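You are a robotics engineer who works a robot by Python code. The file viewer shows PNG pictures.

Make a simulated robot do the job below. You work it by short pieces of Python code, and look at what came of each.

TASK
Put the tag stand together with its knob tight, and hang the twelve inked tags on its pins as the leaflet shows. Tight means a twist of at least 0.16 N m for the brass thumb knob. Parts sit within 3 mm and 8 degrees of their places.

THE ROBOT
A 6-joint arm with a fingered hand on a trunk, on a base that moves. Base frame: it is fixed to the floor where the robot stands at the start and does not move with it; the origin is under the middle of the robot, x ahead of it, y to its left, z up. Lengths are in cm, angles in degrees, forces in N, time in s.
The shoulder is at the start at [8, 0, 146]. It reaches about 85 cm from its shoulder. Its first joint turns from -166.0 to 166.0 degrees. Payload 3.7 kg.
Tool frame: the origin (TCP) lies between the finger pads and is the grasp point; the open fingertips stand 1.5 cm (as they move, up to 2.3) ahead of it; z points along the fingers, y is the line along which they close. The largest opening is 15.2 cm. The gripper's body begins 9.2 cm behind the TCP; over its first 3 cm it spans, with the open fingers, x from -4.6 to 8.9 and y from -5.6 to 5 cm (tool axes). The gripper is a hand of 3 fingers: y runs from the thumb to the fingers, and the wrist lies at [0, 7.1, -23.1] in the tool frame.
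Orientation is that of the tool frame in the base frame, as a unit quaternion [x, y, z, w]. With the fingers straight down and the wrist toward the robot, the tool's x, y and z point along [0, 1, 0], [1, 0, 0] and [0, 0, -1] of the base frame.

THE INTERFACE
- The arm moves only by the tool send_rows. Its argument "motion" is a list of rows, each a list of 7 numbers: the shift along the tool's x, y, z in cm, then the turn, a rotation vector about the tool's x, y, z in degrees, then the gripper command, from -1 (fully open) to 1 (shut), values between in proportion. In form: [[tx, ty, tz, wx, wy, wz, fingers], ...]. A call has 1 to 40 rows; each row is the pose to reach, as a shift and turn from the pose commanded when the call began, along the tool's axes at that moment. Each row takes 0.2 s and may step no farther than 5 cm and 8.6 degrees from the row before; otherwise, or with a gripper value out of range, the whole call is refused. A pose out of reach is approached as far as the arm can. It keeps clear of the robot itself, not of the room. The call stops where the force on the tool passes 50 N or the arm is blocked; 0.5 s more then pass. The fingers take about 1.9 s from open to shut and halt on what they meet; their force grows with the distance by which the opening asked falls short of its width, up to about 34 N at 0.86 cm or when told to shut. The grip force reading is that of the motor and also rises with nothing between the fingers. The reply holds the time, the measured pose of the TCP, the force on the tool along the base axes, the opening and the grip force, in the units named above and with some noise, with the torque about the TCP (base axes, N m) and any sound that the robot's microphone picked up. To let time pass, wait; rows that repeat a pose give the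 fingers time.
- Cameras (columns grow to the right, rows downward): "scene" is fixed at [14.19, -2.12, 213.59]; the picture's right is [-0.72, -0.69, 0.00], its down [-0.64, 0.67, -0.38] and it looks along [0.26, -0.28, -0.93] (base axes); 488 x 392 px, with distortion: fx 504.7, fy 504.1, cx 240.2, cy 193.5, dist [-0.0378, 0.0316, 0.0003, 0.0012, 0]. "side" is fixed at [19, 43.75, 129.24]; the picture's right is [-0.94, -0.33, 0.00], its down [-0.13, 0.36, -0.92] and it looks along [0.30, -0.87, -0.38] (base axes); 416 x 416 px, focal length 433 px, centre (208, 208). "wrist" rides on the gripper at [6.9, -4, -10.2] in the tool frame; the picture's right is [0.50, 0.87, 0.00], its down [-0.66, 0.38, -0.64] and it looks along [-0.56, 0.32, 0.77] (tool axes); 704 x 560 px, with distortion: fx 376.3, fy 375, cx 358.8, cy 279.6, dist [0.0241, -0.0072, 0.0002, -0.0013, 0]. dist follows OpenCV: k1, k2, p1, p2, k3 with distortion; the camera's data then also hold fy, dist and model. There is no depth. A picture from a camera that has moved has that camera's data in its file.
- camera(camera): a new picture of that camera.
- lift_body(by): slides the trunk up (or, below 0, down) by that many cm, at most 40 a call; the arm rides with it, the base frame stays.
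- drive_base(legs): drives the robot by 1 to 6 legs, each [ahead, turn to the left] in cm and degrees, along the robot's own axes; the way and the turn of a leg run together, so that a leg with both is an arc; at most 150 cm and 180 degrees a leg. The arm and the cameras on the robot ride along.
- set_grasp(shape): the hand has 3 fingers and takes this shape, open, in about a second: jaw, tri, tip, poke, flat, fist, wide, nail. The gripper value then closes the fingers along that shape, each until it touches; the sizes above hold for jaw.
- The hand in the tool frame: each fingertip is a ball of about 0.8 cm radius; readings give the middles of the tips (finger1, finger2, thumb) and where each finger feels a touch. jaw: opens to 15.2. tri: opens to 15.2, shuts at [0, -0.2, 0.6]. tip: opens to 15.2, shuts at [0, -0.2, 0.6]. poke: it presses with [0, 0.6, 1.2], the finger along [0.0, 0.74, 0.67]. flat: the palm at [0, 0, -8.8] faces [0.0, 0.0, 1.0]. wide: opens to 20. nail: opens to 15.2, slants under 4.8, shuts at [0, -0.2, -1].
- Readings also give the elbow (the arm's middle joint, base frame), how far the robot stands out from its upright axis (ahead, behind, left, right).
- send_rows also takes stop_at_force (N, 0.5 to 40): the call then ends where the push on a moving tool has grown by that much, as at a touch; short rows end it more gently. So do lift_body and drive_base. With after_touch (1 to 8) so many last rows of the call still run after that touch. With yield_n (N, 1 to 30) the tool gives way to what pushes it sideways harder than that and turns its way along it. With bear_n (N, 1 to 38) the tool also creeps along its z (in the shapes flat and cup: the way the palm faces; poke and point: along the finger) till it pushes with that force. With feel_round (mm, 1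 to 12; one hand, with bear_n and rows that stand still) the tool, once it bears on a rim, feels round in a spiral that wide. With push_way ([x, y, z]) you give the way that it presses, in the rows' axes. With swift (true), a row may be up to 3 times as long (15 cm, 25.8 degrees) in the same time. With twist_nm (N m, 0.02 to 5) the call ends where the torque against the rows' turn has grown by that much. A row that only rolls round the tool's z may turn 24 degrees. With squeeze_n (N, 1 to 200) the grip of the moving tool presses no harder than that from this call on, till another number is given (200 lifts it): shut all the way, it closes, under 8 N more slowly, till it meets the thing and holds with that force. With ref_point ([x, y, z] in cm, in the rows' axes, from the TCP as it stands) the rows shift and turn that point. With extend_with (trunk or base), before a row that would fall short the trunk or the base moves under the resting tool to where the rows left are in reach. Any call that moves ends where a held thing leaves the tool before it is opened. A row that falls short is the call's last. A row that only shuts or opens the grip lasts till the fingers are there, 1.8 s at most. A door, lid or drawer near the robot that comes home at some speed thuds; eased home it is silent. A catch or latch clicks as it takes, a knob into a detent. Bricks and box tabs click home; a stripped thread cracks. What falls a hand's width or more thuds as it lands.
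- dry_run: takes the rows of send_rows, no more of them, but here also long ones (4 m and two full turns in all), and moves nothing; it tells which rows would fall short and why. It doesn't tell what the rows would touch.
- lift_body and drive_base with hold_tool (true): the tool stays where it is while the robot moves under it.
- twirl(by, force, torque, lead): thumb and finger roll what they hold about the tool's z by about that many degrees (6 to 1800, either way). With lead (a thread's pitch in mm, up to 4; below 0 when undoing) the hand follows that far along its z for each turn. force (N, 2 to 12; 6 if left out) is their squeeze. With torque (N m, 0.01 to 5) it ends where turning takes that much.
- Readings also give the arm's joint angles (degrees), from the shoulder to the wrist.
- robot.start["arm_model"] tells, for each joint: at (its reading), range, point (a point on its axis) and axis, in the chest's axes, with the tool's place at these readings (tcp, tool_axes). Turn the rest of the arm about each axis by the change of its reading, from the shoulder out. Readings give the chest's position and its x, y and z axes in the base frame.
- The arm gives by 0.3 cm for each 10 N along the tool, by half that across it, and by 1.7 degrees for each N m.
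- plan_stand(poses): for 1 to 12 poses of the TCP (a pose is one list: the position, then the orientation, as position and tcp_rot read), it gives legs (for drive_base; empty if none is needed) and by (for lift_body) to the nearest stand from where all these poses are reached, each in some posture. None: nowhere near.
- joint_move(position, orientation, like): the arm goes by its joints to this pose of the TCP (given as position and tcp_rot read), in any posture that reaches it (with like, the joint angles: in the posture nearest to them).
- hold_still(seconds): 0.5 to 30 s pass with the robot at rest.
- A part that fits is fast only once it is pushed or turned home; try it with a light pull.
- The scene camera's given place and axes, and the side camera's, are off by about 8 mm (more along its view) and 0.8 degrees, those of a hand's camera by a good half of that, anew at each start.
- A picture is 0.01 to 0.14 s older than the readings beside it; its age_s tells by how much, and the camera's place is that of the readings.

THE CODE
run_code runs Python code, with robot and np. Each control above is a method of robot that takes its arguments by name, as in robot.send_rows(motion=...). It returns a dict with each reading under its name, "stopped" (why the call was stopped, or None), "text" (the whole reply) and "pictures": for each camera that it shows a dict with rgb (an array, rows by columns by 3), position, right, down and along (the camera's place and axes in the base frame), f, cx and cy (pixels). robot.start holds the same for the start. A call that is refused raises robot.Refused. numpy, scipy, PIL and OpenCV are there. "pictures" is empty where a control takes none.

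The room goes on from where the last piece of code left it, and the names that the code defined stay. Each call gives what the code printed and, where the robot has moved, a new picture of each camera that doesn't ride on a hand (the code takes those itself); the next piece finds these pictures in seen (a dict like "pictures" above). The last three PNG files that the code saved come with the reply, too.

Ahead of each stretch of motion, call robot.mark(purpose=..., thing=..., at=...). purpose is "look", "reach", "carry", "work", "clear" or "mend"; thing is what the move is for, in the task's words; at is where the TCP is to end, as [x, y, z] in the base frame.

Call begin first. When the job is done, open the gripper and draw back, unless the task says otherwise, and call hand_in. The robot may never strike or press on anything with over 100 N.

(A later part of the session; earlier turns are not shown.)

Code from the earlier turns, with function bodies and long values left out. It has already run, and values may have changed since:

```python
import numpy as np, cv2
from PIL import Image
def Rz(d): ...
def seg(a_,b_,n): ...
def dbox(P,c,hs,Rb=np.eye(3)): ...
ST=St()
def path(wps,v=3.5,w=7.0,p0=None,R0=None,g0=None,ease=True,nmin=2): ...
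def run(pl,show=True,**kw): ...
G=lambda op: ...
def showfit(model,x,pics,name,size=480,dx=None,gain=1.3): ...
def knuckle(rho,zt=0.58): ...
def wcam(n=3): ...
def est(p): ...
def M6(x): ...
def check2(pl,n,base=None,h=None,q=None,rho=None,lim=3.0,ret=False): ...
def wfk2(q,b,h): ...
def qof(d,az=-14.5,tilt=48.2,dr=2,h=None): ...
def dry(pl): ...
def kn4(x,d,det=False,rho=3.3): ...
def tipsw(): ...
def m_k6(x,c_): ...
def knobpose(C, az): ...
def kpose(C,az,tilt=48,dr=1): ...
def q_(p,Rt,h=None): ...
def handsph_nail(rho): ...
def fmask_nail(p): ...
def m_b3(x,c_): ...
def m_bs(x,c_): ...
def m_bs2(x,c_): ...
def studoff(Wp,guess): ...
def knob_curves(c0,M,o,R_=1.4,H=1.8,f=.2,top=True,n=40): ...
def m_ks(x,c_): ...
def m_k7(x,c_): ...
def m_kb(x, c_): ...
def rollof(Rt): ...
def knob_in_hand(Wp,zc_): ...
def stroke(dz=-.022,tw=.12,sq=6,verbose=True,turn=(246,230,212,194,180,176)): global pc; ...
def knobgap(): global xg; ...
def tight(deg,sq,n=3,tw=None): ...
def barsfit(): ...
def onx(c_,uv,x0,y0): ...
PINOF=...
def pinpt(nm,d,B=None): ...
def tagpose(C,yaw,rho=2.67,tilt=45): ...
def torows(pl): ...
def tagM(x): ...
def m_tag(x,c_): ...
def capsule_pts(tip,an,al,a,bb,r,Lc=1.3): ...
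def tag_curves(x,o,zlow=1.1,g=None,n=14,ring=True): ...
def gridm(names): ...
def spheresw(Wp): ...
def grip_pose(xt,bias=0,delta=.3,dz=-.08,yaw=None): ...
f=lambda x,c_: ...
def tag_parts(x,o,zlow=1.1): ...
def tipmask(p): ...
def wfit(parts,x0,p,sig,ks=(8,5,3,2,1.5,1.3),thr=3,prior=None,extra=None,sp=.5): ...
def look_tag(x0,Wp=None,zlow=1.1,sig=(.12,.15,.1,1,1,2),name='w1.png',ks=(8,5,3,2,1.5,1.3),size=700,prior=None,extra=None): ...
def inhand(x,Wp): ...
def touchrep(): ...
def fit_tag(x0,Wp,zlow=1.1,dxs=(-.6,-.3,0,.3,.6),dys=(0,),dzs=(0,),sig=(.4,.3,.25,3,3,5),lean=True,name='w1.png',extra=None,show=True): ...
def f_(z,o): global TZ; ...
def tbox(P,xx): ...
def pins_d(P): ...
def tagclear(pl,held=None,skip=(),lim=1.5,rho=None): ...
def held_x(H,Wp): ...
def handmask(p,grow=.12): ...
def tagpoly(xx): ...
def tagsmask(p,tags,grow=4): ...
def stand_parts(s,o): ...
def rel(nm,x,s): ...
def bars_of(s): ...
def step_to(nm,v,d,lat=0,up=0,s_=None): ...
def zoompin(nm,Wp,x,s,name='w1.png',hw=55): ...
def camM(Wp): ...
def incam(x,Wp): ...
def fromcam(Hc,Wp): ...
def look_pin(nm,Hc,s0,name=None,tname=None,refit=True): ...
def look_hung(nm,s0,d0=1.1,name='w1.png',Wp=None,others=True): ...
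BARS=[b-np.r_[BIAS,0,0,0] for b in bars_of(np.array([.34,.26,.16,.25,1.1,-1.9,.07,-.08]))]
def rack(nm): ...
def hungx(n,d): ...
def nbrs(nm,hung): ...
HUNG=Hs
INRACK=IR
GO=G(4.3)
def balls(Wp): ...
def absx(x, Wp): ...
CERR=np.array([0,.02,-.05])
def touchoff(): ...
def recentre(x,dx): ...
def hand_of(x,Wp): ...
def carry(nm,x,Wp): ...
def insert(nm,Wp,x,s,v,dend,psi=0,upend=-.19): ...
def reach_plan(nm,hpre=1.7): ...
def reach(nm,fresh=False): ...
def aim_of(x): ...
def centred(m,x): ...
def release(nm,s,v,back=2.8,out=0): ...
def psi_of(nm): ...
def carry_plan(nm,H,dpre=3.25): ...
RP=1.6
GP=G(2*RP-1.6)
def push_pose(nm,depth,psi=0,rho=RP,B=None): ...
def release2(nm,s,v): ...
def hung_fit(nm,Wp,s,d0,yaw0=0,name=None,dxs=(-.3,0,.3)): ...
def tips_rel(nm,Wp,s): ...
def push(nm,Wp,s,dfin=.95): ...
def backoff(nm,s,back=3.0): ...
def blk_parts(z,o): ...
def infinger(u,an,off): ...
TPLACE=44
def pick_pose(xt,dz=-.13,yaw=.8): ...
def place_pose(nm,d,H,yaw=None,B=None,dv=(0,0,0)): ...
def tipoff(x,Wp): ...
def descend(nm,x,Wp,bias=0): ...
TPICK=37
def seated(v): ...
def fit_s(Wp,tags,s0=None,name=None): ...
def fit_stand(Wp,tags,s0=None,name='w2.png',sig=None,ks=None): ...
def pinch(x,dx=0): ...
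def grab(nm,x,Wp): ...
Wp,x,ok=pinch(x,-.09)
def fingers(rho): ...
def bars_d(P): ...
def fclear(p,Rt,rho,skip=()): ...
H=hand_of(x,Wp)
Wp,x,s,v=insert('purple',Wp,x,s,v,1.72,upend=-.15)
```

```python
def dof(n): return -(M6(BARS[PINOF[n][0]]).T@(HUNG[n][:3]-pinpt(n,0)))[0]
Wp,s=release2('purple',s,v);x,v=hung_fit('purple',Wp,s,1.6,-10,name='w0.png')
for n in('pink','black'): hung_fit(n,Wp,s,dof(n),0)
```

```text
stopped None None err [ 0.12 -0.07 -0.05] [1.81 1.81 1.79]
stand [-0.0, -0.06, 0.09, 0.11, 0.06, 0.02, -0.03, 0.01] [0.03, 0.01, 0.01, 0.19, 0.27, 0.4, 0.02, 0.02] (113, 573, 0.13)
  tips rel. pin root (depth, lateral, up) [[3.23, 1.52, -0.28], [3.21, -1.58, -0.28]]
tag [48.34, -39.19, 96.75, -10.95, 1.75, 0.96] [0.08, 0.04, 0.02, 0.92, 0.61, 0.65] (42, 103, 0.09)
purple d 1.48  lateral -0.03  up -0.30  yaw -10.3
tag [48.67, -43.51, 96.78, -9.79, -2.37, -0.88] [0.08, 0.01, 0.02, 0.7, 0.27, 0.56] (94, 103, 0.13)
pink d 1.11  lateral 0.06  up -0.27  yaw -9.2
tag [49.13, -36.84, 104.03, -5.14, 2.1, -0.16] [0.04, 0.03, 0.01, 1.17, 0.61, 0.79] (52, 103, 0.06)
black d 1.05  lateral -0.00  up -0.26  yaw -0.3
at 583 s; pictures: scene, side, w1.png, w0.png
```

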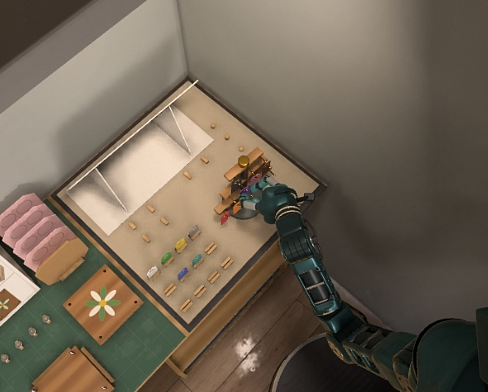

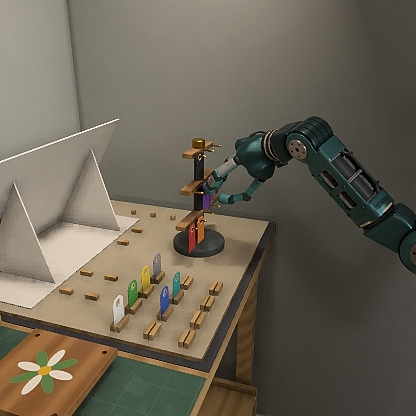

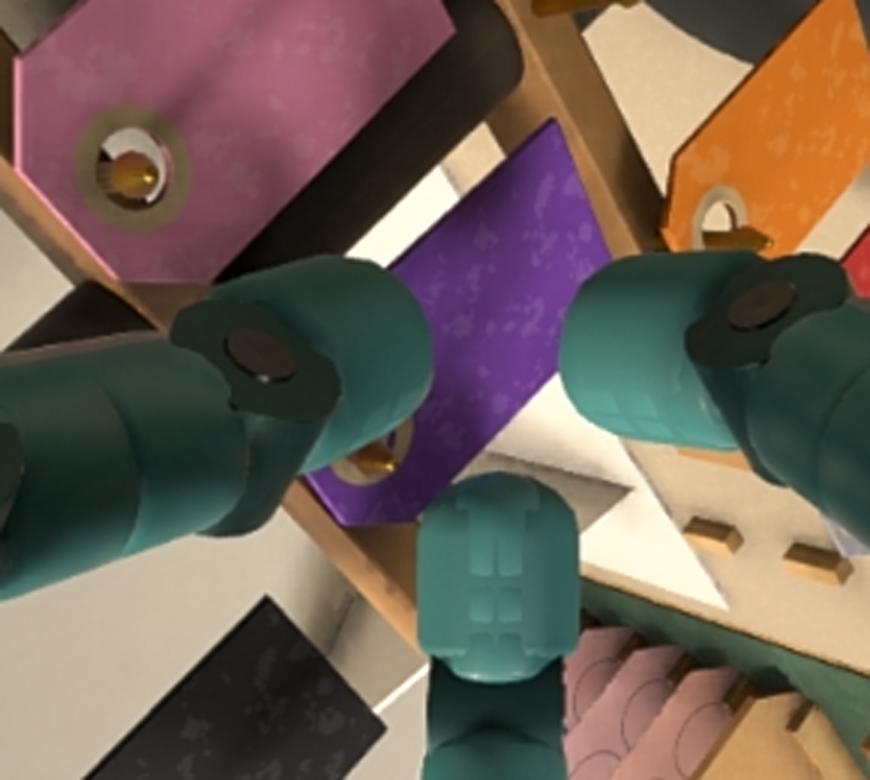

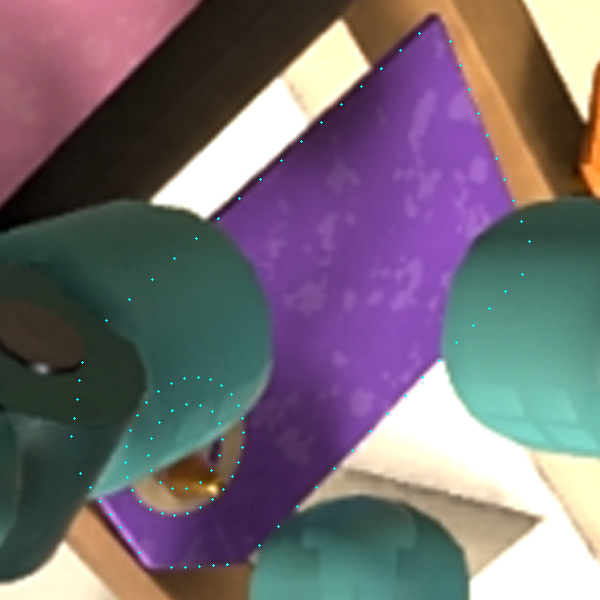

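```python
Wp,x,s,v=push('purple',Wp,s,dfin=1.2);HUNG['purple']=hungx('purple',1.)
t=tips_rel('purple',Wp,s)
def over_to(nm_from,nm,purpose='mend'):
    ax=M6(BARS[PINOF[nm_from][0]])@[1,0,0];p0=ST.cp.copy();P,Rt=push_pose(nm,3.25);P2,_=push_pose(nm,4.2)
    pl=[(p0-ax*.35,ST.cR,GP)]+path([(p0-ax*2.0,None,GP),(P2-CERR,Rt,GP),(P-CERR,Rt,GP)],v=1.6,p0=p0-ax*.35)
    print(min(min([9]+list(fclear(a,b,RP+.05,skip=(nm_from,nm)).values())) for a,b,_ in pl))
    robot.mark(purpose=purpose,thing=nm+' tag',at=P.round(1).tolist())
    r=run(pl,show=False);print('  stopped',r['stopped'],'err',(ST.p-ST.cp).round(2))
    Wp=wcam(3);s=fit_stand(Wp,list(HUNG.values()),name=None);return Wp,s
if t[:,0].mean()<2.25:
    Wp,s=over_to('purple','pink');tips_rel('pink',Wp,s);x,v=hung_fit('pink',Wp,s,1.1,-9,name='w0.png');Image.fromarray(Wp['rgb']).save('w1.png')
```

```text
tips rel. pin root (depth, lateral, up) [[3.23, 1.52, -0.28], [3.21, -1.58, -0.28]]
  stopped None None err [ 0.08  0.09 -0.1 ] [1.57 1.63 1.65]
stand [0.02, 0.02, -0.03, 0.12, 0.31, 0.03, -0.03, 0.01] [0.04, 0.02, 0.01, 0.18, 0.28, 0.4, 0.02, 0.02] (103, 573, 0.15)
  tips rel. pin root (depth, lateral, up) [[2.07, 1.52, -0.4], [2.03, -1.36, -0.33]]
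tag [49.15, -39.13, 96.59, 3.32, 4.95, -3.43] [0.08, 0.05, 0.02, 1.47, 0.65, 0.75] (41, 103, 0.22)
purple d 0.69  lateral -0.03  up -0.34  yaw 3.7
  swing 5.0 pitch -3.4
  tips rel. pin root (depth, lateral, up) [[2.07, 1.52, -0.4], [2.03, -1.36, -0.33]]
0.35
  stopped None err [ 0.07  0.04 -0.12]
stand [-0.16, -0.11, -0.08, -0.08, 0.12, -0.03, -0.01, 0.01] [0.03, 0.01, 0.01, 0.14, 0.24, 0.39, 0.02, 0.02] (141, 573, 0.26)
  tips rel. pin root (depth, lateral, up) [[3.18, 1.4, -0.46], [3.14, -1.49, -0.39]]
tag [48.47, -43.63, 96.63, -10.02, -1.62, -0.79] [0.08, 0.04, 0.03, 0.81, 0.56, 0.77] (43, 103, 0.15)
pink d 1.14  lateral -0.01  up -0.25  yaw -9.4
at 587 s; pictures: scene, side, w0.png, w1.png
```

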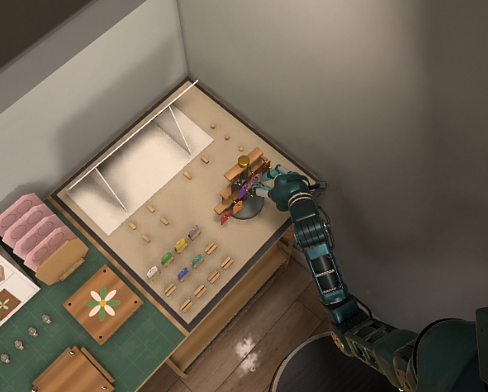

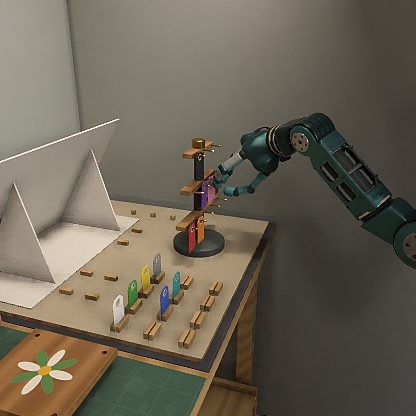

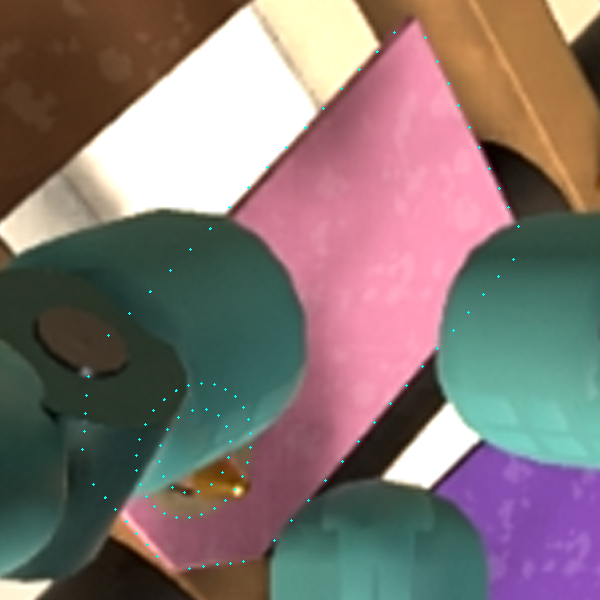

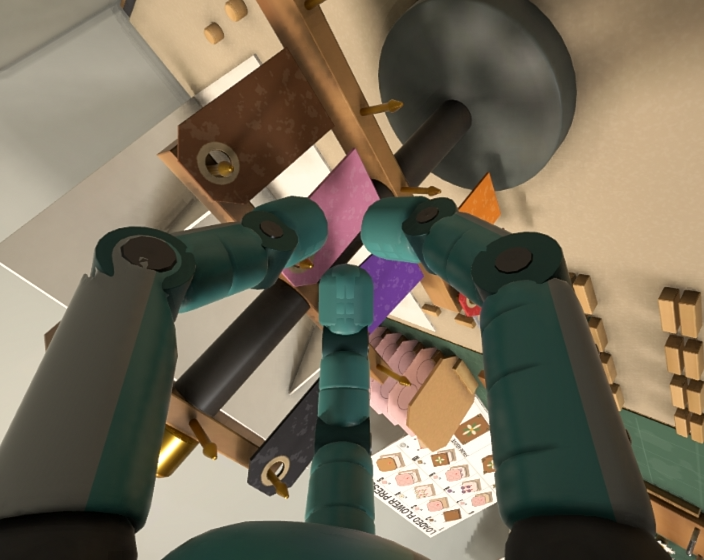

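```python
Wp,x,s,v=push('pink',Wp,s,dfin=1.26)
t=tips_rel('pink',Wp,s)
if abs(x[3]-BARS[1][3])<5: Wp,x,s,v=backoff('pink',s)
```

```text
tips rel. pin root (depth, lateral, up) [[3.18, 1.4, -0.46], [3.14, -1.49, -0.39]]
  stopped None None err [ 0.03 -0.07 -0.02] [1.57 1.63 1.65]
stand [-0.1, -0.01, -0.13, 0.08, 0.29, -0.03, 0.0, 0.01] [0.03, 0.01, 0.01, 0.14, 0.22, 0.38, 0.02, 0.01] (155, 573, 0.25)
  tips rel. pin root (depth, lateral, up) [[2.24, 1.4, -0.45], [2.2, -1.48, -0.38]]
tag [48.49, -43.49, 96.57, 4.76, -2.72, -1.18] [0.08, 0.04, 0.03, 1.23, 0.64, 0.65] (52, 103, 0.16)
pink d 1.20  lateral 0.03  up -0.26  yaw 5.2
  swing -2.7 pitch -1.2
  tips rel. pin root (depth, lateral, up) [[2.24, 1.4, -0.45], [2.2, -1.48, -0.38]]
at 589 s; pictures: scene, side, w0.png
```

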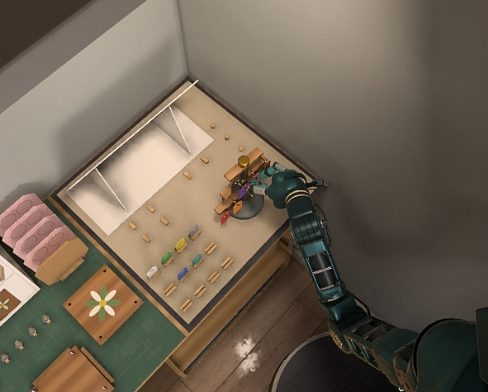

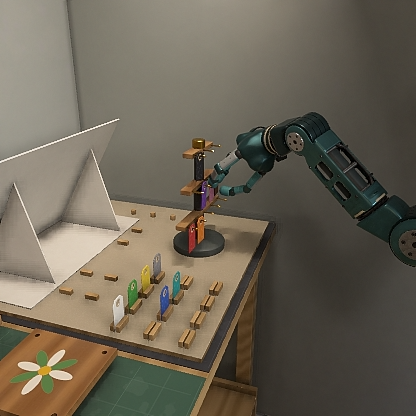

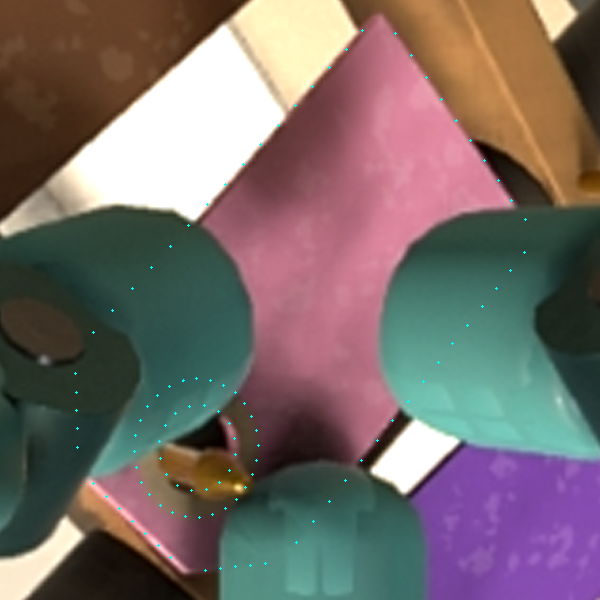

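```python
def nudge(nm,dd,dpsi):
    c=np.array([-.693,-.4,.6]);C0=ST.cp+ST.cR@c;ax=M6(BARS[PINOF[nm][0]])@[1,0,0];pl=[]
    for a in(.35,.7,1):
        Rt=Rz(dpsi*a)@ST.cR;pl.append((C0+ax*dd*a-Rt@c,Rt,GP))
    r=run(pl,show=False);print('  err',(ST.p-ST.cp).round(2))
    Wp=wcam(3);s=fit_stand(Wp,list(HUNG.values()),name=None);tips_rel(nm,Wp,s);x,v=hung_fit(nm,Wp,s,1.05,0,name='w2.png');return Wp,x,s,v
Wp,x,s,v=nudge('pink',.12,-2.5)
if abs(x[3]-BARS[1][3])<4: Wp,x,s,v=backoff('pink',s)
def push_pose(nm,depth,psi=0,rho=RP,B=None):
    B=BARS[PINOF[nm][0]] if B is None else B
    return tagpose(pinpt(nm,depth,B)+[0,0,-.36],B[3]+psi-1.8,rho=rho)
```

```text
err [ 0.1  -0.03 -0.11]
stand [-0.06, 0.03, -0.08, 0.12, 0.34, 0.03, 0.03, 0.02] [0.03, 0.01, 0.01, 0.13, 0.23, 0.38, 0.02, 0.01] (165, 573, 0.23)
  tips rel. pin root (depth, lateral, up) [[2.11, 1.4, -0.44], [2.2, -1.49, -0.37]]
tag [48.63, -43.48, 96.61, 4.6, -2.97, -1.95] [0.08, 0.04, 0.03, 1.35, 0.67, 0.68] (46, 103, 0.15)
pink d 1.10  lateral 0.01  up -0.27  yaw 5.0
at 590 s; pictures: scene, side, w2.png
```

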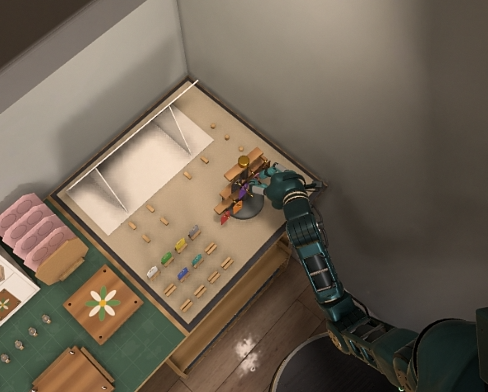

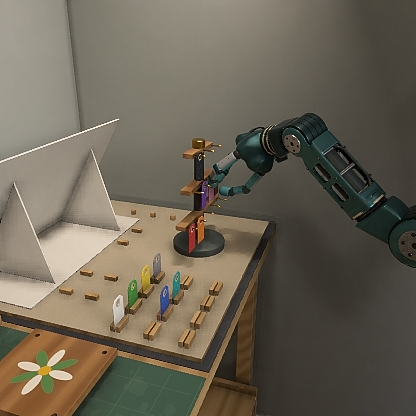

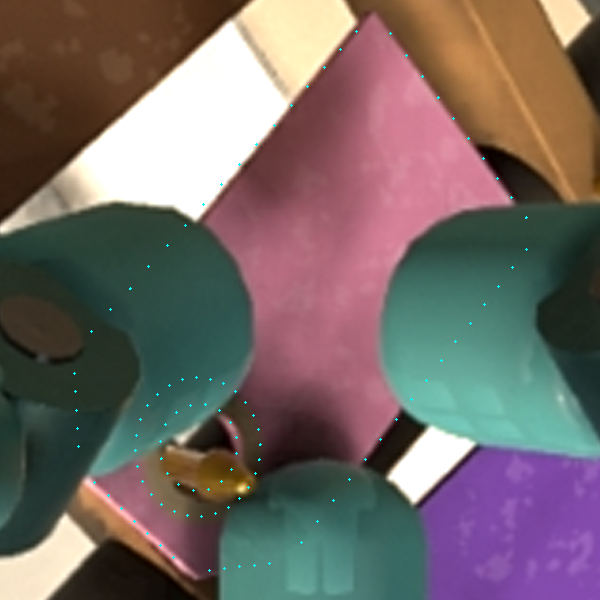

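```python
Wp,x,s,v=backoff('pink',s)
```

```text
stand [-0.13, 0.06, -0.03, 0.03, -0.04, -0.01, 0.0, 0.02] [0.03, 0.01, 0.01, 0.11, 0.31, 0.4, 0.01, 0.02] (160, 573, 0.15)
tag [48.46, -43.38, 96.68, 1.7, -4.34, -1.45] [0.08, 0.03, 0.02, 0.92, 0.35, 0.66] (89, 103, 0.13)
pink d 1.18  lateral 0.06  up -0.25  yaw 2.4
tag [48.78, -47.97, 96.68, 1.31, 1.45, 0.14] [0.09, 0.01, 0.03, 1.39, 0.17, 0.68] (68, 103, 0.14)
brown d 0.80  lateral -0.12  up -0.26  yaw 2.1
tag [49.0, -39.07, 96.64, 2.35, 3.92, 2.01] [0.1, 0.05, 0.05, 1.55, 0.79, 1.38] (38, 103, 0.09)
purple d 0.69  lateral -0.02  up -0.30  yaw 3.1
at 591 s; pictures: scene, side, w0.png, w1.png
```

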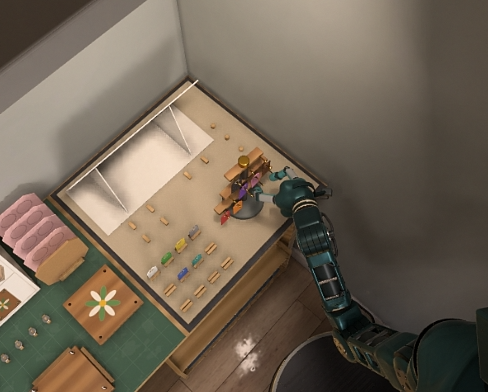

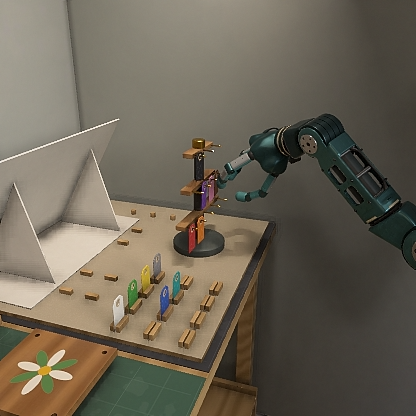

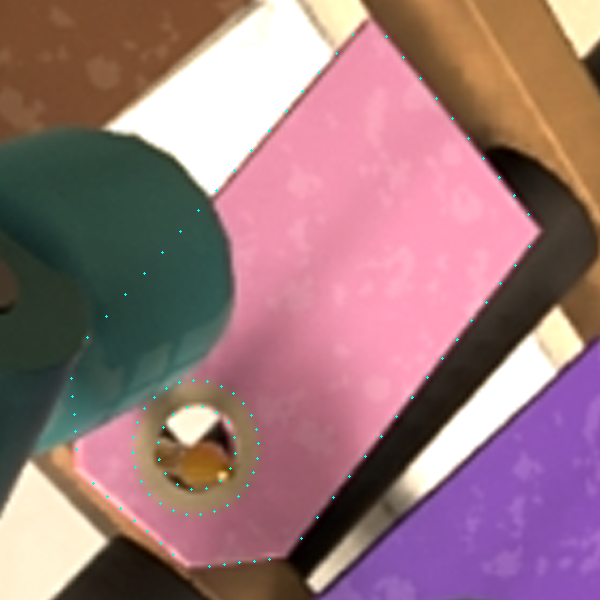

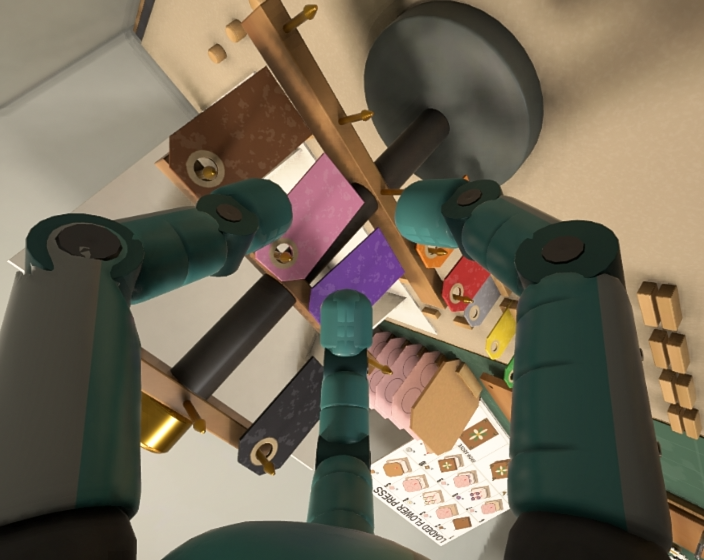

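```python
HUNG['purple']=np.r_[pinpt('purple',.8)+[0,0,-.28],2.3,3.9,0]
def choose(nm,H,pitch0=0):
    nb=nbrs(nm,HUNG);sg=sum(b for a,b in nb);B=BARS[PINOF[nm][0]];best=None
    for tilt in(38,40,42,44,46):
        for psi in ([sg*a for a in(5,7,9,11,13)] if sg else ([-3,0,3] if nb else [0])):
            d=1.68 if nb else 1.15;Rt=tagpose([0,0,0],B[3]+psi,tilt=tilt)[1];p=pinpt(nm,d)+[0,0,-.19]-Rt@H[0]
            c=fclear(p-[.06,0,0],Rt,2.88);c2={k:v for k,v in c.items() if k!='pins' and (nb or k!='bar')};m=min([.6]+list(c2.values()))
            sc=min(m,.25)-.012*abs(tilt-TPICK-pitch0)-.006*abs(psi)
            if best is None or sc>best[0]: best=(sc,tilt,psi,c)
    print('  choose',best[1:]);return best[1],best[2]
def carry(nm,x,Wp):
    global TPLACE,psi_of
    H=hand_of(x,Wp);Hc=incam(x,Wp);INRACK.pop(nm,None)
    TPLACE,ps=choose(nm,H,x[5]);psi_of=lambda n:ps
    pl=carry_plan(nm,H);ok=check2(pl,3,rho=2.8,lim=1);w=tagclear(pl[2:],H,lim=1)
    ok=ok and min(v[0] for v in w.values())>.15 and min(v[0] for k,v in check2.w.items() if k not in('tags','bars','table2','table'))>.8
    if not ok: print('plan not ok',np.array([a[0] for a in pl]).round(1).tolist());return None
    robot.mark(purpose='carry',thing=nm+' tag',at=place_pose(nm,1.6 if nbrs(nm,HUNG) else 1.1,H,yaw=BARS[PINOF[nm][0]][3]+ps)[0].round(1).tolist())
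    r=run(pl,show=False);print('  stopped',r['stopped'],'err',(ST.p-ST.cp).round(2));touchrep()
    Wp=wcam(3);x0=fromcam(Hc,Wp);x=fit_tag(x0,Wp,zlow=0,dxs=(-.15,0,.15),lean=False,sig=(.15,.15,.15,2,2,4),name=None);print('  moved in hand',(x-x0).round(2))
    s=fit_stand(Wp,[x]+list(HUNG.values()),name='w2.png');v=rel(nm,x,s);zoompin(nm,Wp,x,s)
    return Wp,x,s,v
def reach2(nm):
    out=reach(nm)
    if not out: return None
    Wp,x=out
    if abs(x[5])<1.5: x=fit_tag(np.r_[x[:3],.8,x[4],0],Wp,zlow=1.3,dxs=(0,),sig=(.2,.2,.15,.4,.4,.4),name=None)
    print('  vs rack',(x-rack(nm)).round(2));return Wp,x
Wp,x=reach2('blue')
if np.abs((x-rack('blue'))[:3]).max()<.5 and fit_tag.q[0]>70:
    Wp,x,m,ok=grab('blue',x,Wp)
    if ok:
        out=carry('blue',x,Wp)
        if out: Wp,x,s,v=out
```

```text
15 rows; qmin [ -35.    9.    0.   95.  -57.  -85. -121.] qmax [  9.  20.   0. 124. -25. -65. -86.] end [-35.  17.   0.  95. -57. -79. -86.] 
   {'tags': (-3.1, 30, 14)}
{'hand-rblue': (0.26, 32, 14), 'hand-rteal': (0.34, 32, 14)}
  stopped None err [0.03 0.01 0.03]
tag [47.06, -14.17, 85.82, 1.01, -0.48, 0.44] [0.07, 0.05, 0.04, 0.69, 0.51, 0.81] (91, 93, 0.07)
pinch centre rel. hole when closed [-0.32  0.06  1.49] rho 3.08 each [[-0.12, 2.71, 1.63], [-0.21, -2.59, 1.59]]
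tag [47.02, -14.2, 85.85, 0.88, -0.45, 0.05] [0.06, 0.04, 0.04, 0.36, 0.31, 0.35] (91, 93, 0.08)
  vs rack [-0.02  0.02 -0.05  0.08 -0.45  0.05]
1 rows; qmin [-35.  17.   0.  92. -58. -77. -83.] qmax [-35.  17.   0.  92. -58. -77. -83.] end [-35.  17.   0.  92. -58. -77. -83.] 
   {'table': (1.2, 30, 0), 'tags': (-3.1, 30, 0)}
{}
  stopped None err [-0.13 -0.01  0.06] F [0.5, -0.6, -0.2] None
tag [47.13, -14.17, 85.97, 1.15, -0.96, 1.01] [0.08, 0.05, 0.04, 0.72, 0.64, 0.93] (89, 93, 0.07)
tag [47.06, -14.21, 86.0, 0.9, -0.61, 0.14] [0.06, 0.04, 0.03, 0.37, 0.37, 0.36] (89, 93, 0.09)
pinch centre rel. hole when closed [-0.08  0.05 -0.06] rho 3.08 each [[0.11, 2.7, 0.09], [0.04, -2.61, 0.02]]
touch-tip (world) [(1, [0.03, -0.59, 0.11]), (2, [-0.05, 0.81, 0.03])] rho [2.51 2.53 2.72] F 2.4
tag [47.02, -14.29, 85.98, 1.6, -0.71, -0.43] [0.08, 0.05, 0.04, 0.92, 0.64, 0.97] (80, 93, 0.06)
pinch centre rel. hole when closed [-0.05  0.01 -0.05] rho 2.62 each [[-0.09, 2.28, -0.05], [-0.05, -2.26, -0.09]]
  grip ok True
  choose (38, -11, {'pins': 0.32, 'purple': 0.24})
17 rows; qmin [ -35.   14.    0.   93.  -58.  -90. -111.] qmax [-10.  20.   0. 124. -47. -78. -84.] end [ -10.   18.    0.  116.  -47.  -83. -109.] 
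   {'tags': (-3.9, 30, 1), 'bars': (0.0, 48, 16)}
{'hand-rteal': (0.41, 32, 0), 'tag-pins': (0.54, 17, 14)}
  stopped None err [ 0.16 -0.15 -0.14]
touch-tip (world) [(1, [-0.13, -0.71, 0.0]), (2, [0.08, 0.72, 0.09])] rho [2.51 2.53 2.72] F 2.0
tag [46.58, -34.69, 96.84, -11.17, -0.47, -2.01] [0.09, 0.03, 0.04, 0.66, 0.47, 0.53] (85, 103, 0.13)
  moved in hand [-0.03 -0.02 -0.   -0.31  0.22 -0.9 ]
stand [-0.07, 0.03, -0.03, 0.19, 0.36, -0.0, -0.05, 0.01] [0.04, 0.01, 0.01, 0.22, 0.24, 0.4, 0.02, 0.03] (90, 573, 0.18)
blue d 3.19  lateral -0.02  up -0.08  yaw -10.8
at 601 s; pictures: scene, side, w2.png, w1.png
```

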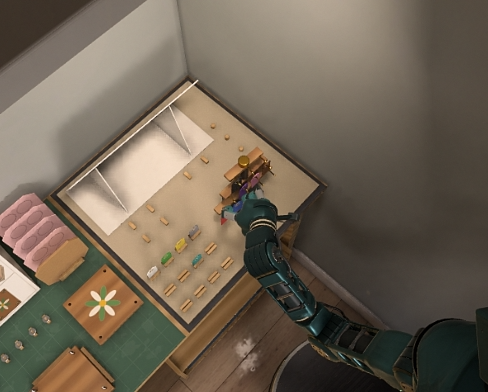

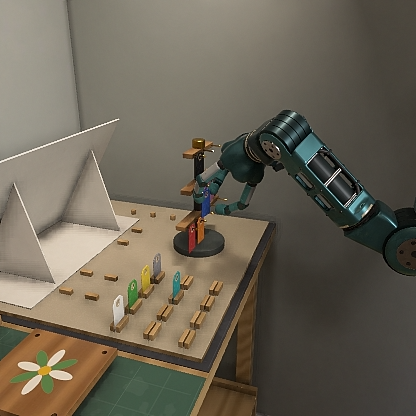

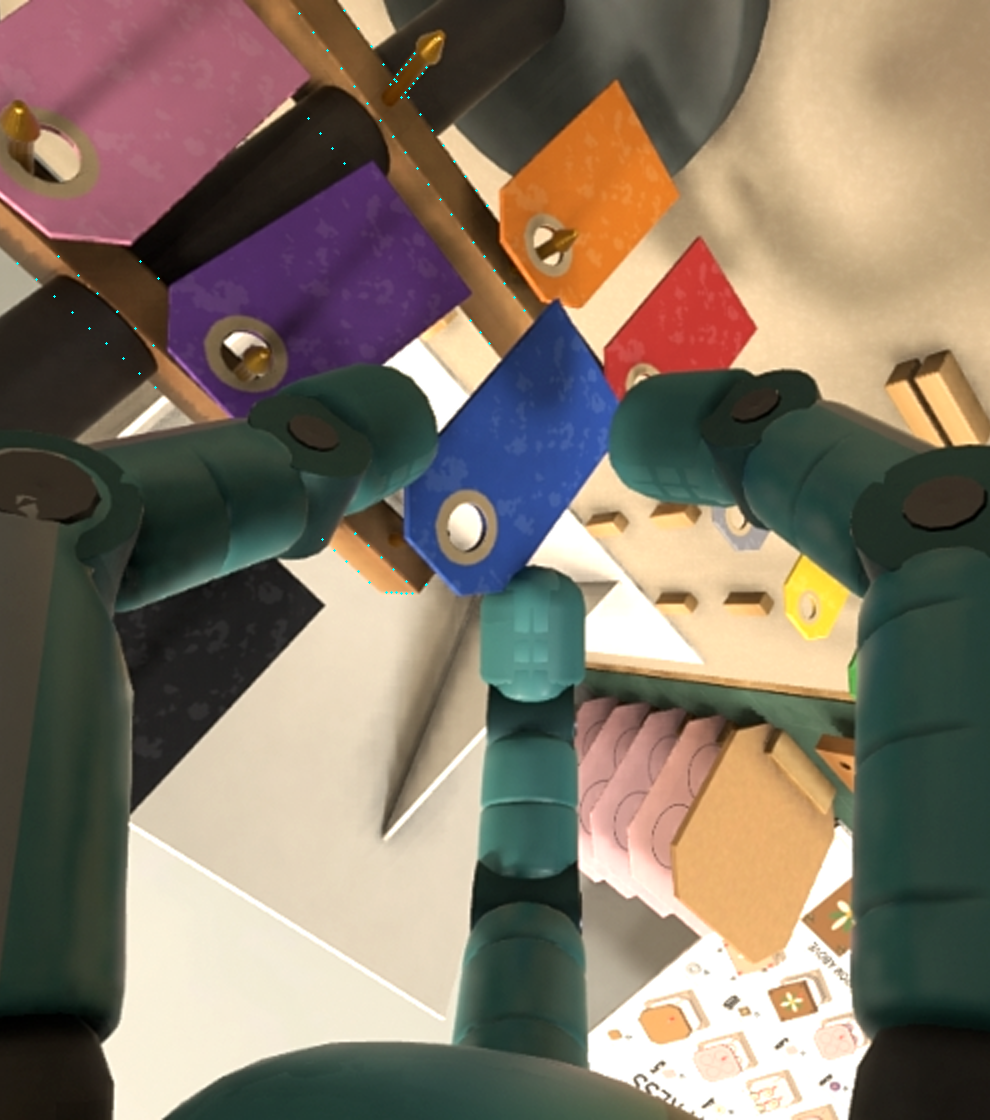

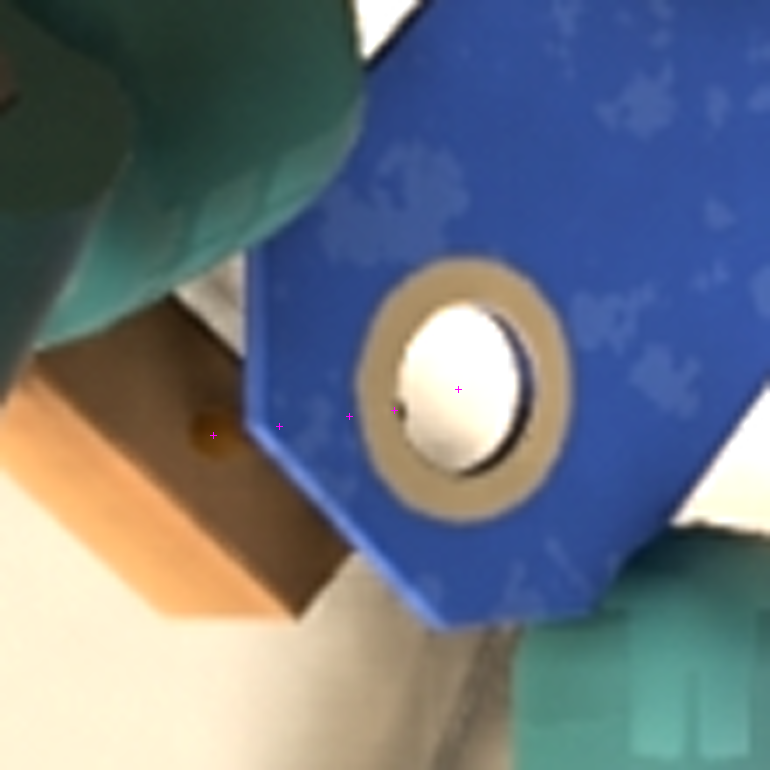

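```python
for n in('purple','pink','orange','red'):
    xx,vv=hung_fit(n,Wp,s,dof(n),0);
Wp,x,s,v=insert('blue',Wp,x,s,v,1.64)
if seated(v):
    zoompin('blue',Wp,x,s,'w2.png');Wp,s=release2('blue',s,v);x,v=hung_fit('blue',Wp,s,1.6,-10,name='w0.png');hung_fit('purple',Wp,s,.8,0)
```

```text
tag [49.07, -39.06, 96.63, -2.69, 1.28, 3.33] [0.12, 0.02, 0.04, 1.24, 0.31, 0.9] (32, 103, 0.23)
purple d 0.67  lateral 0.03  up -0.30  yaw -2.3
tag [48.6, -43.38, 96.67, -1.62, -4.85, -0.35] [0.07, 0.02, 0.03, 1.01, 0.35, 0.58] (80, 103, 0.17)
pink d 1.12  lateral 0.10  up -0.25  yaw -1.3
tag [48.66, -36.82, 89.44, -4.69, -0.0, -0.06] [0.05, 0.01, 0.05, 0.75, 0.25, 0.28] (91, 103, 0.11)
orange d 1.19  lateral 0.01  up -0.24  yaw -2.6
tag [49.01, -32.44, 89.43, -0.68, 0.89, -0.12] [0.07, 0.03, 0.05, 0.9, 0.38, 0.54] (44, 103, 0.06)
red d 1.00  lateral 0.01  up -0.26  yaw 1.4
  stopped None err [ 0.08  0.14 -0.05] F [-0.6, -0.6, 0.2]
touch-tip (world) [(1, [-0.1, -0.55, -0.02]), (2, [0.16, 0.63, 0.11])] rho [2.51 2.53 2.72] F 1.5
  tag moved in hand [0.0, -0.01, 0.01, 1.21, 0.46, 1.02] (81, 103, 0.11)
stand [0.02, 0.03, 0.02, 0.01, 0.28, 0.01, -0.03, 0.03] [0.04, 0.01, 0.01, 0.19, 0.26, 0.4, 0.02, 0.02] (88, 573, 0.24)
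blue d 1.65  lateral 0.13  up -0.22  yaw -9.5
  stopped None None err [0.15 0.1  0.  ] [1.79 1.99 2.04]
stand [-0.03, -0.08, -0.02, 0.35, 0.18, 0.0, -0.02, 0.03] [0.04, 0.02, 0.01, 0.22, 0.36, 0.4, 0.02, 0.02] (74, 573, 0.16)
  tips rel. pin root (depth, lateral, up) [[2.94, 1.8, -0.15], [3.01, -1.73, -0.24]]
tag [48.32, -34.78, 96.65, -11.08, -0.81, -0.21] [0.08, 0.04, 0.02, 0.78, 0.58, 0.56] (65, 103, 0.11)
blue d 1.50  lateral 0.00  up -0.29  yaw -10.6
tag [48.77, -39.45, 96.66, 3.67, 5.13, -0.98] [0.04, 0.01, 0.01, 1.02, 0.13, 0.41] (94, 103, 0.08)
purple d 1.02  lateral -0.26  up -0.27  yaw 4.2
at 605 s; pictures: scene, side, w2.png, w1.png, w0.png
```

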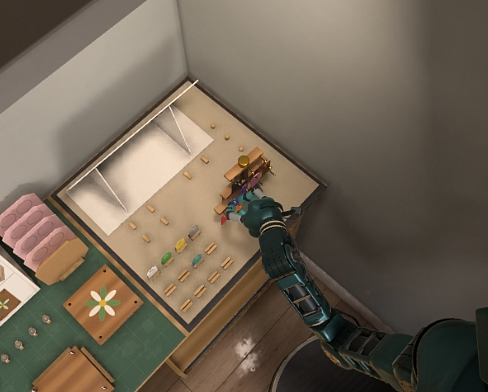

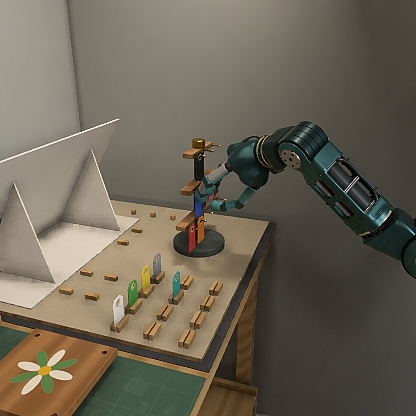

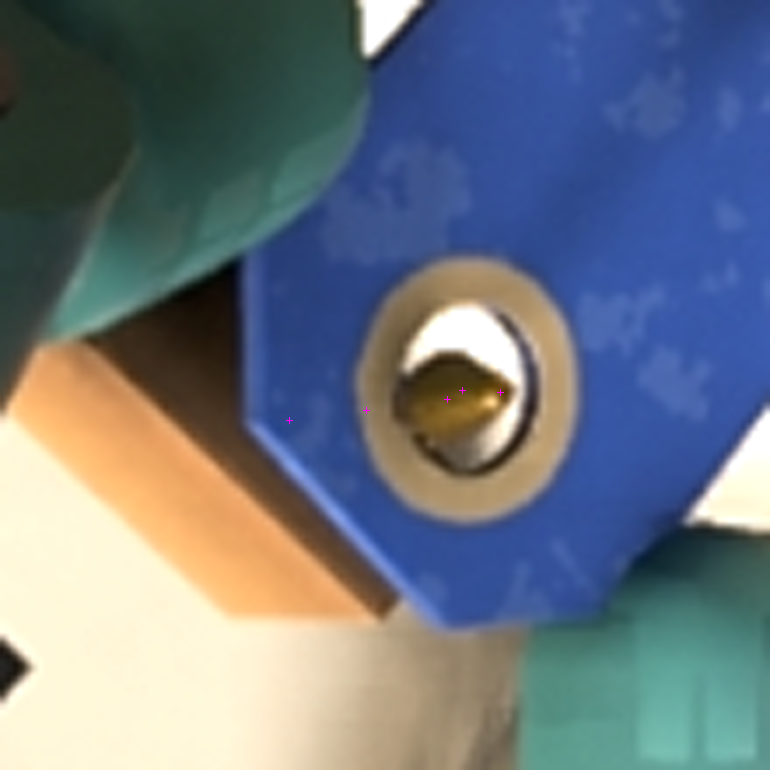

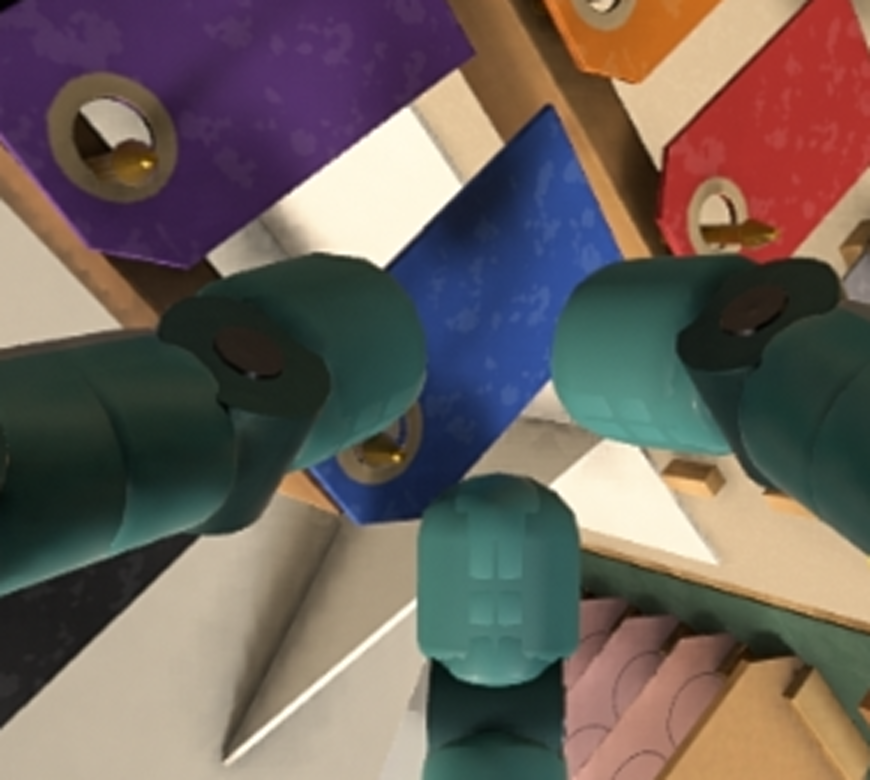

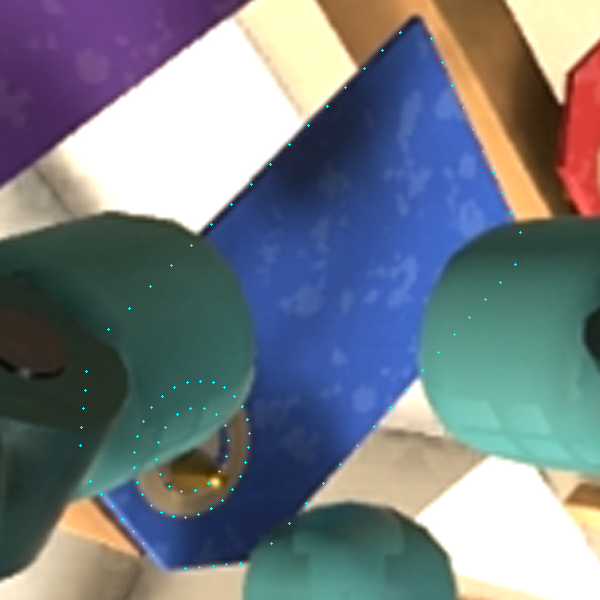

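```python
def hung_fit(nm,Wp,s,d0,yaw0=0,name=None,dxs=(-.25,0,.25),sws=(0,-4,4),show=True):
    B=bars_of(s)[PINOF[nm][0]]
    def ex(x):
        v=M6(B).T@(x[:3]-pinpt(nm,0,B));return np.r_[(v[1]+2.2*np.radians(x[4]))/.05,(v[2]+.27)/.06]
    p=dict(Wp);p['tmask']=handmask(Wp,0)|tagsmask(Wp,[xx for k,xx in HUNG.items() if k!=nm and np.linalg.norm(xx[:3]-Wp['position'])<np.linalg.norm(pinpt(nm,d0)-Wp['position'])],2)
    best=None
    for sw in sws:
        x=fit_tag(np.r_[pinpt(nm,d0,B)+[0,-2.2*np.radians(sw),-.28],B[3]+yaw0,sw,0],p,zlow=0,dxs=dxs,lean=False,sig=(.3,.2,.2,6,3,3),extra=ex,name=None,show=False)
        q=fit_tag.q;sc=q[0]-20*(q[2] or 1)
        if best is None or sc>best[0]: best=(sc,x,q)
    x=best[1];v=M6(B).T@(x[:3]-pinpt(nm,0,B));hung_fit.q=best[2]
    if show: print('%s d %.2f lateral %.2f up %.2f | yaw %.1f swing %.1f pitch %.1f'%(nm,-v[0],v[1],v[2],x[3]-B[3],x[4],x[5]),best[2])
    if name: showfit(lambda x,c_:tag_parts(x,c_['position'],0)[:2],x,[Wp],name,600)
    return x,v
def push(nm,Wp,s,dfin=1.22):
    B=BARS[PINOF[nm][0]];M=M6(B);t=tips_rel(nm,Wp,s).mean(0);rho=np.hypot(*Wp['tips'][1:,:2].T).mean()
    err=est(Wp)[0]-ST.cp;cur=np.array([-t[0],t[1],t[2]])-np.array([.354,0,.354])*(rho-RP-.03)
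    d=M@(np.array([-(dfin+.88),0,-.33])-cur)+.7*(err-CERR);p0=ST.cp.copy()
    robot.mark(purpose='work',thing=nm+' tag',at=(p0+d).round(1).tolist())
    r=run([(p0+d*[a,b,b],ST.cR,GP) for a,b in((.08,.8),(.25,1),(.43,1),(.6,1),(.75,1),(.89,1),(1,1))],show=False)
    print('  stopped',r['stopped'],r.get('touch'),'err',(ST.p-ST.cp).round(2),np.hypot(*np.array(r['fingertips'])[:,:2].T).round(2))
    Wp=wcam(3);s=fit_stand(Wp,list(HUNG.values())+[hungx(nm,1.)],name=None);tips_rel(nm,Wp,s)
    x,v=hung_fit(nm,Wp,s,1.,0,name='w2.png');return Wp,x,s,v
x,v=hung_fit('purple',Wp,s,1.,2);HUNG['purple']=absx(x,Wp)
Wp,x,s,v=push('blue',Wp,s)
t=tips_rel('blue',Wp,s)
if t[:,0].mean()<2.28: Wp,x,s,v=backoff('blue',s)
```

```text
purple d 1.03 lateral -0.27 up -0.27 | yaw 4.2 swing 5.2 pitch -1.1 (94, 103, 0.07)
  tips rel. pin root (depth, lateral, up) [[2.94, 1.8, -0.15], [3.01, -1.73, -0.24]]
  stopped None None err [-0.05  0.1  -0.05] [1.64 1.51 1.67]
stand [-0.15, -0.04, -0.02, 0.3, 0.17, 0.07, -0.02, 0.03] [0.04, 0.06, 0.01, 0.22, 0.35, 0.4, 0.02, 0.02] (70, 573, 0.13)
  tips rel. pin root (depth, lateral, up) [[2.23, 1.27, -0.5], [2.25, -1.51, -0.29]]
blue d 1.05 lateral 0.06 up -0.29 | yaw 1.1 swing -2.3 pitch -4.9 (47, 103, 0.07)
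  tips rel. pin root (depth, lateral, up) [[2.23, 1.27, -0.5], [2.25, -1.51, -0.29]]
stand [-0.04, 0.07, -0.06, 0.29, 0.07, -0.0, -0.03, 0.03] [0.04, 0.01, 0.01, 0.24, 0.37, 0.4, 0.02, 0.02] (77, 573, 0.17)
blue d 1.07 lateral 0.07 up -0.29 | yaw 1.8 swing -2.4 pitch -0.0 (82, 103, 0.06)
purple d 1.07 lateral -0.28 up -0.26 | yaw 4.4 swing 5.3 pitch -1.4 (78, 103, 0.06)
at 608 s; pictures: scene, side, w2.png, w0.png, w1.png
```

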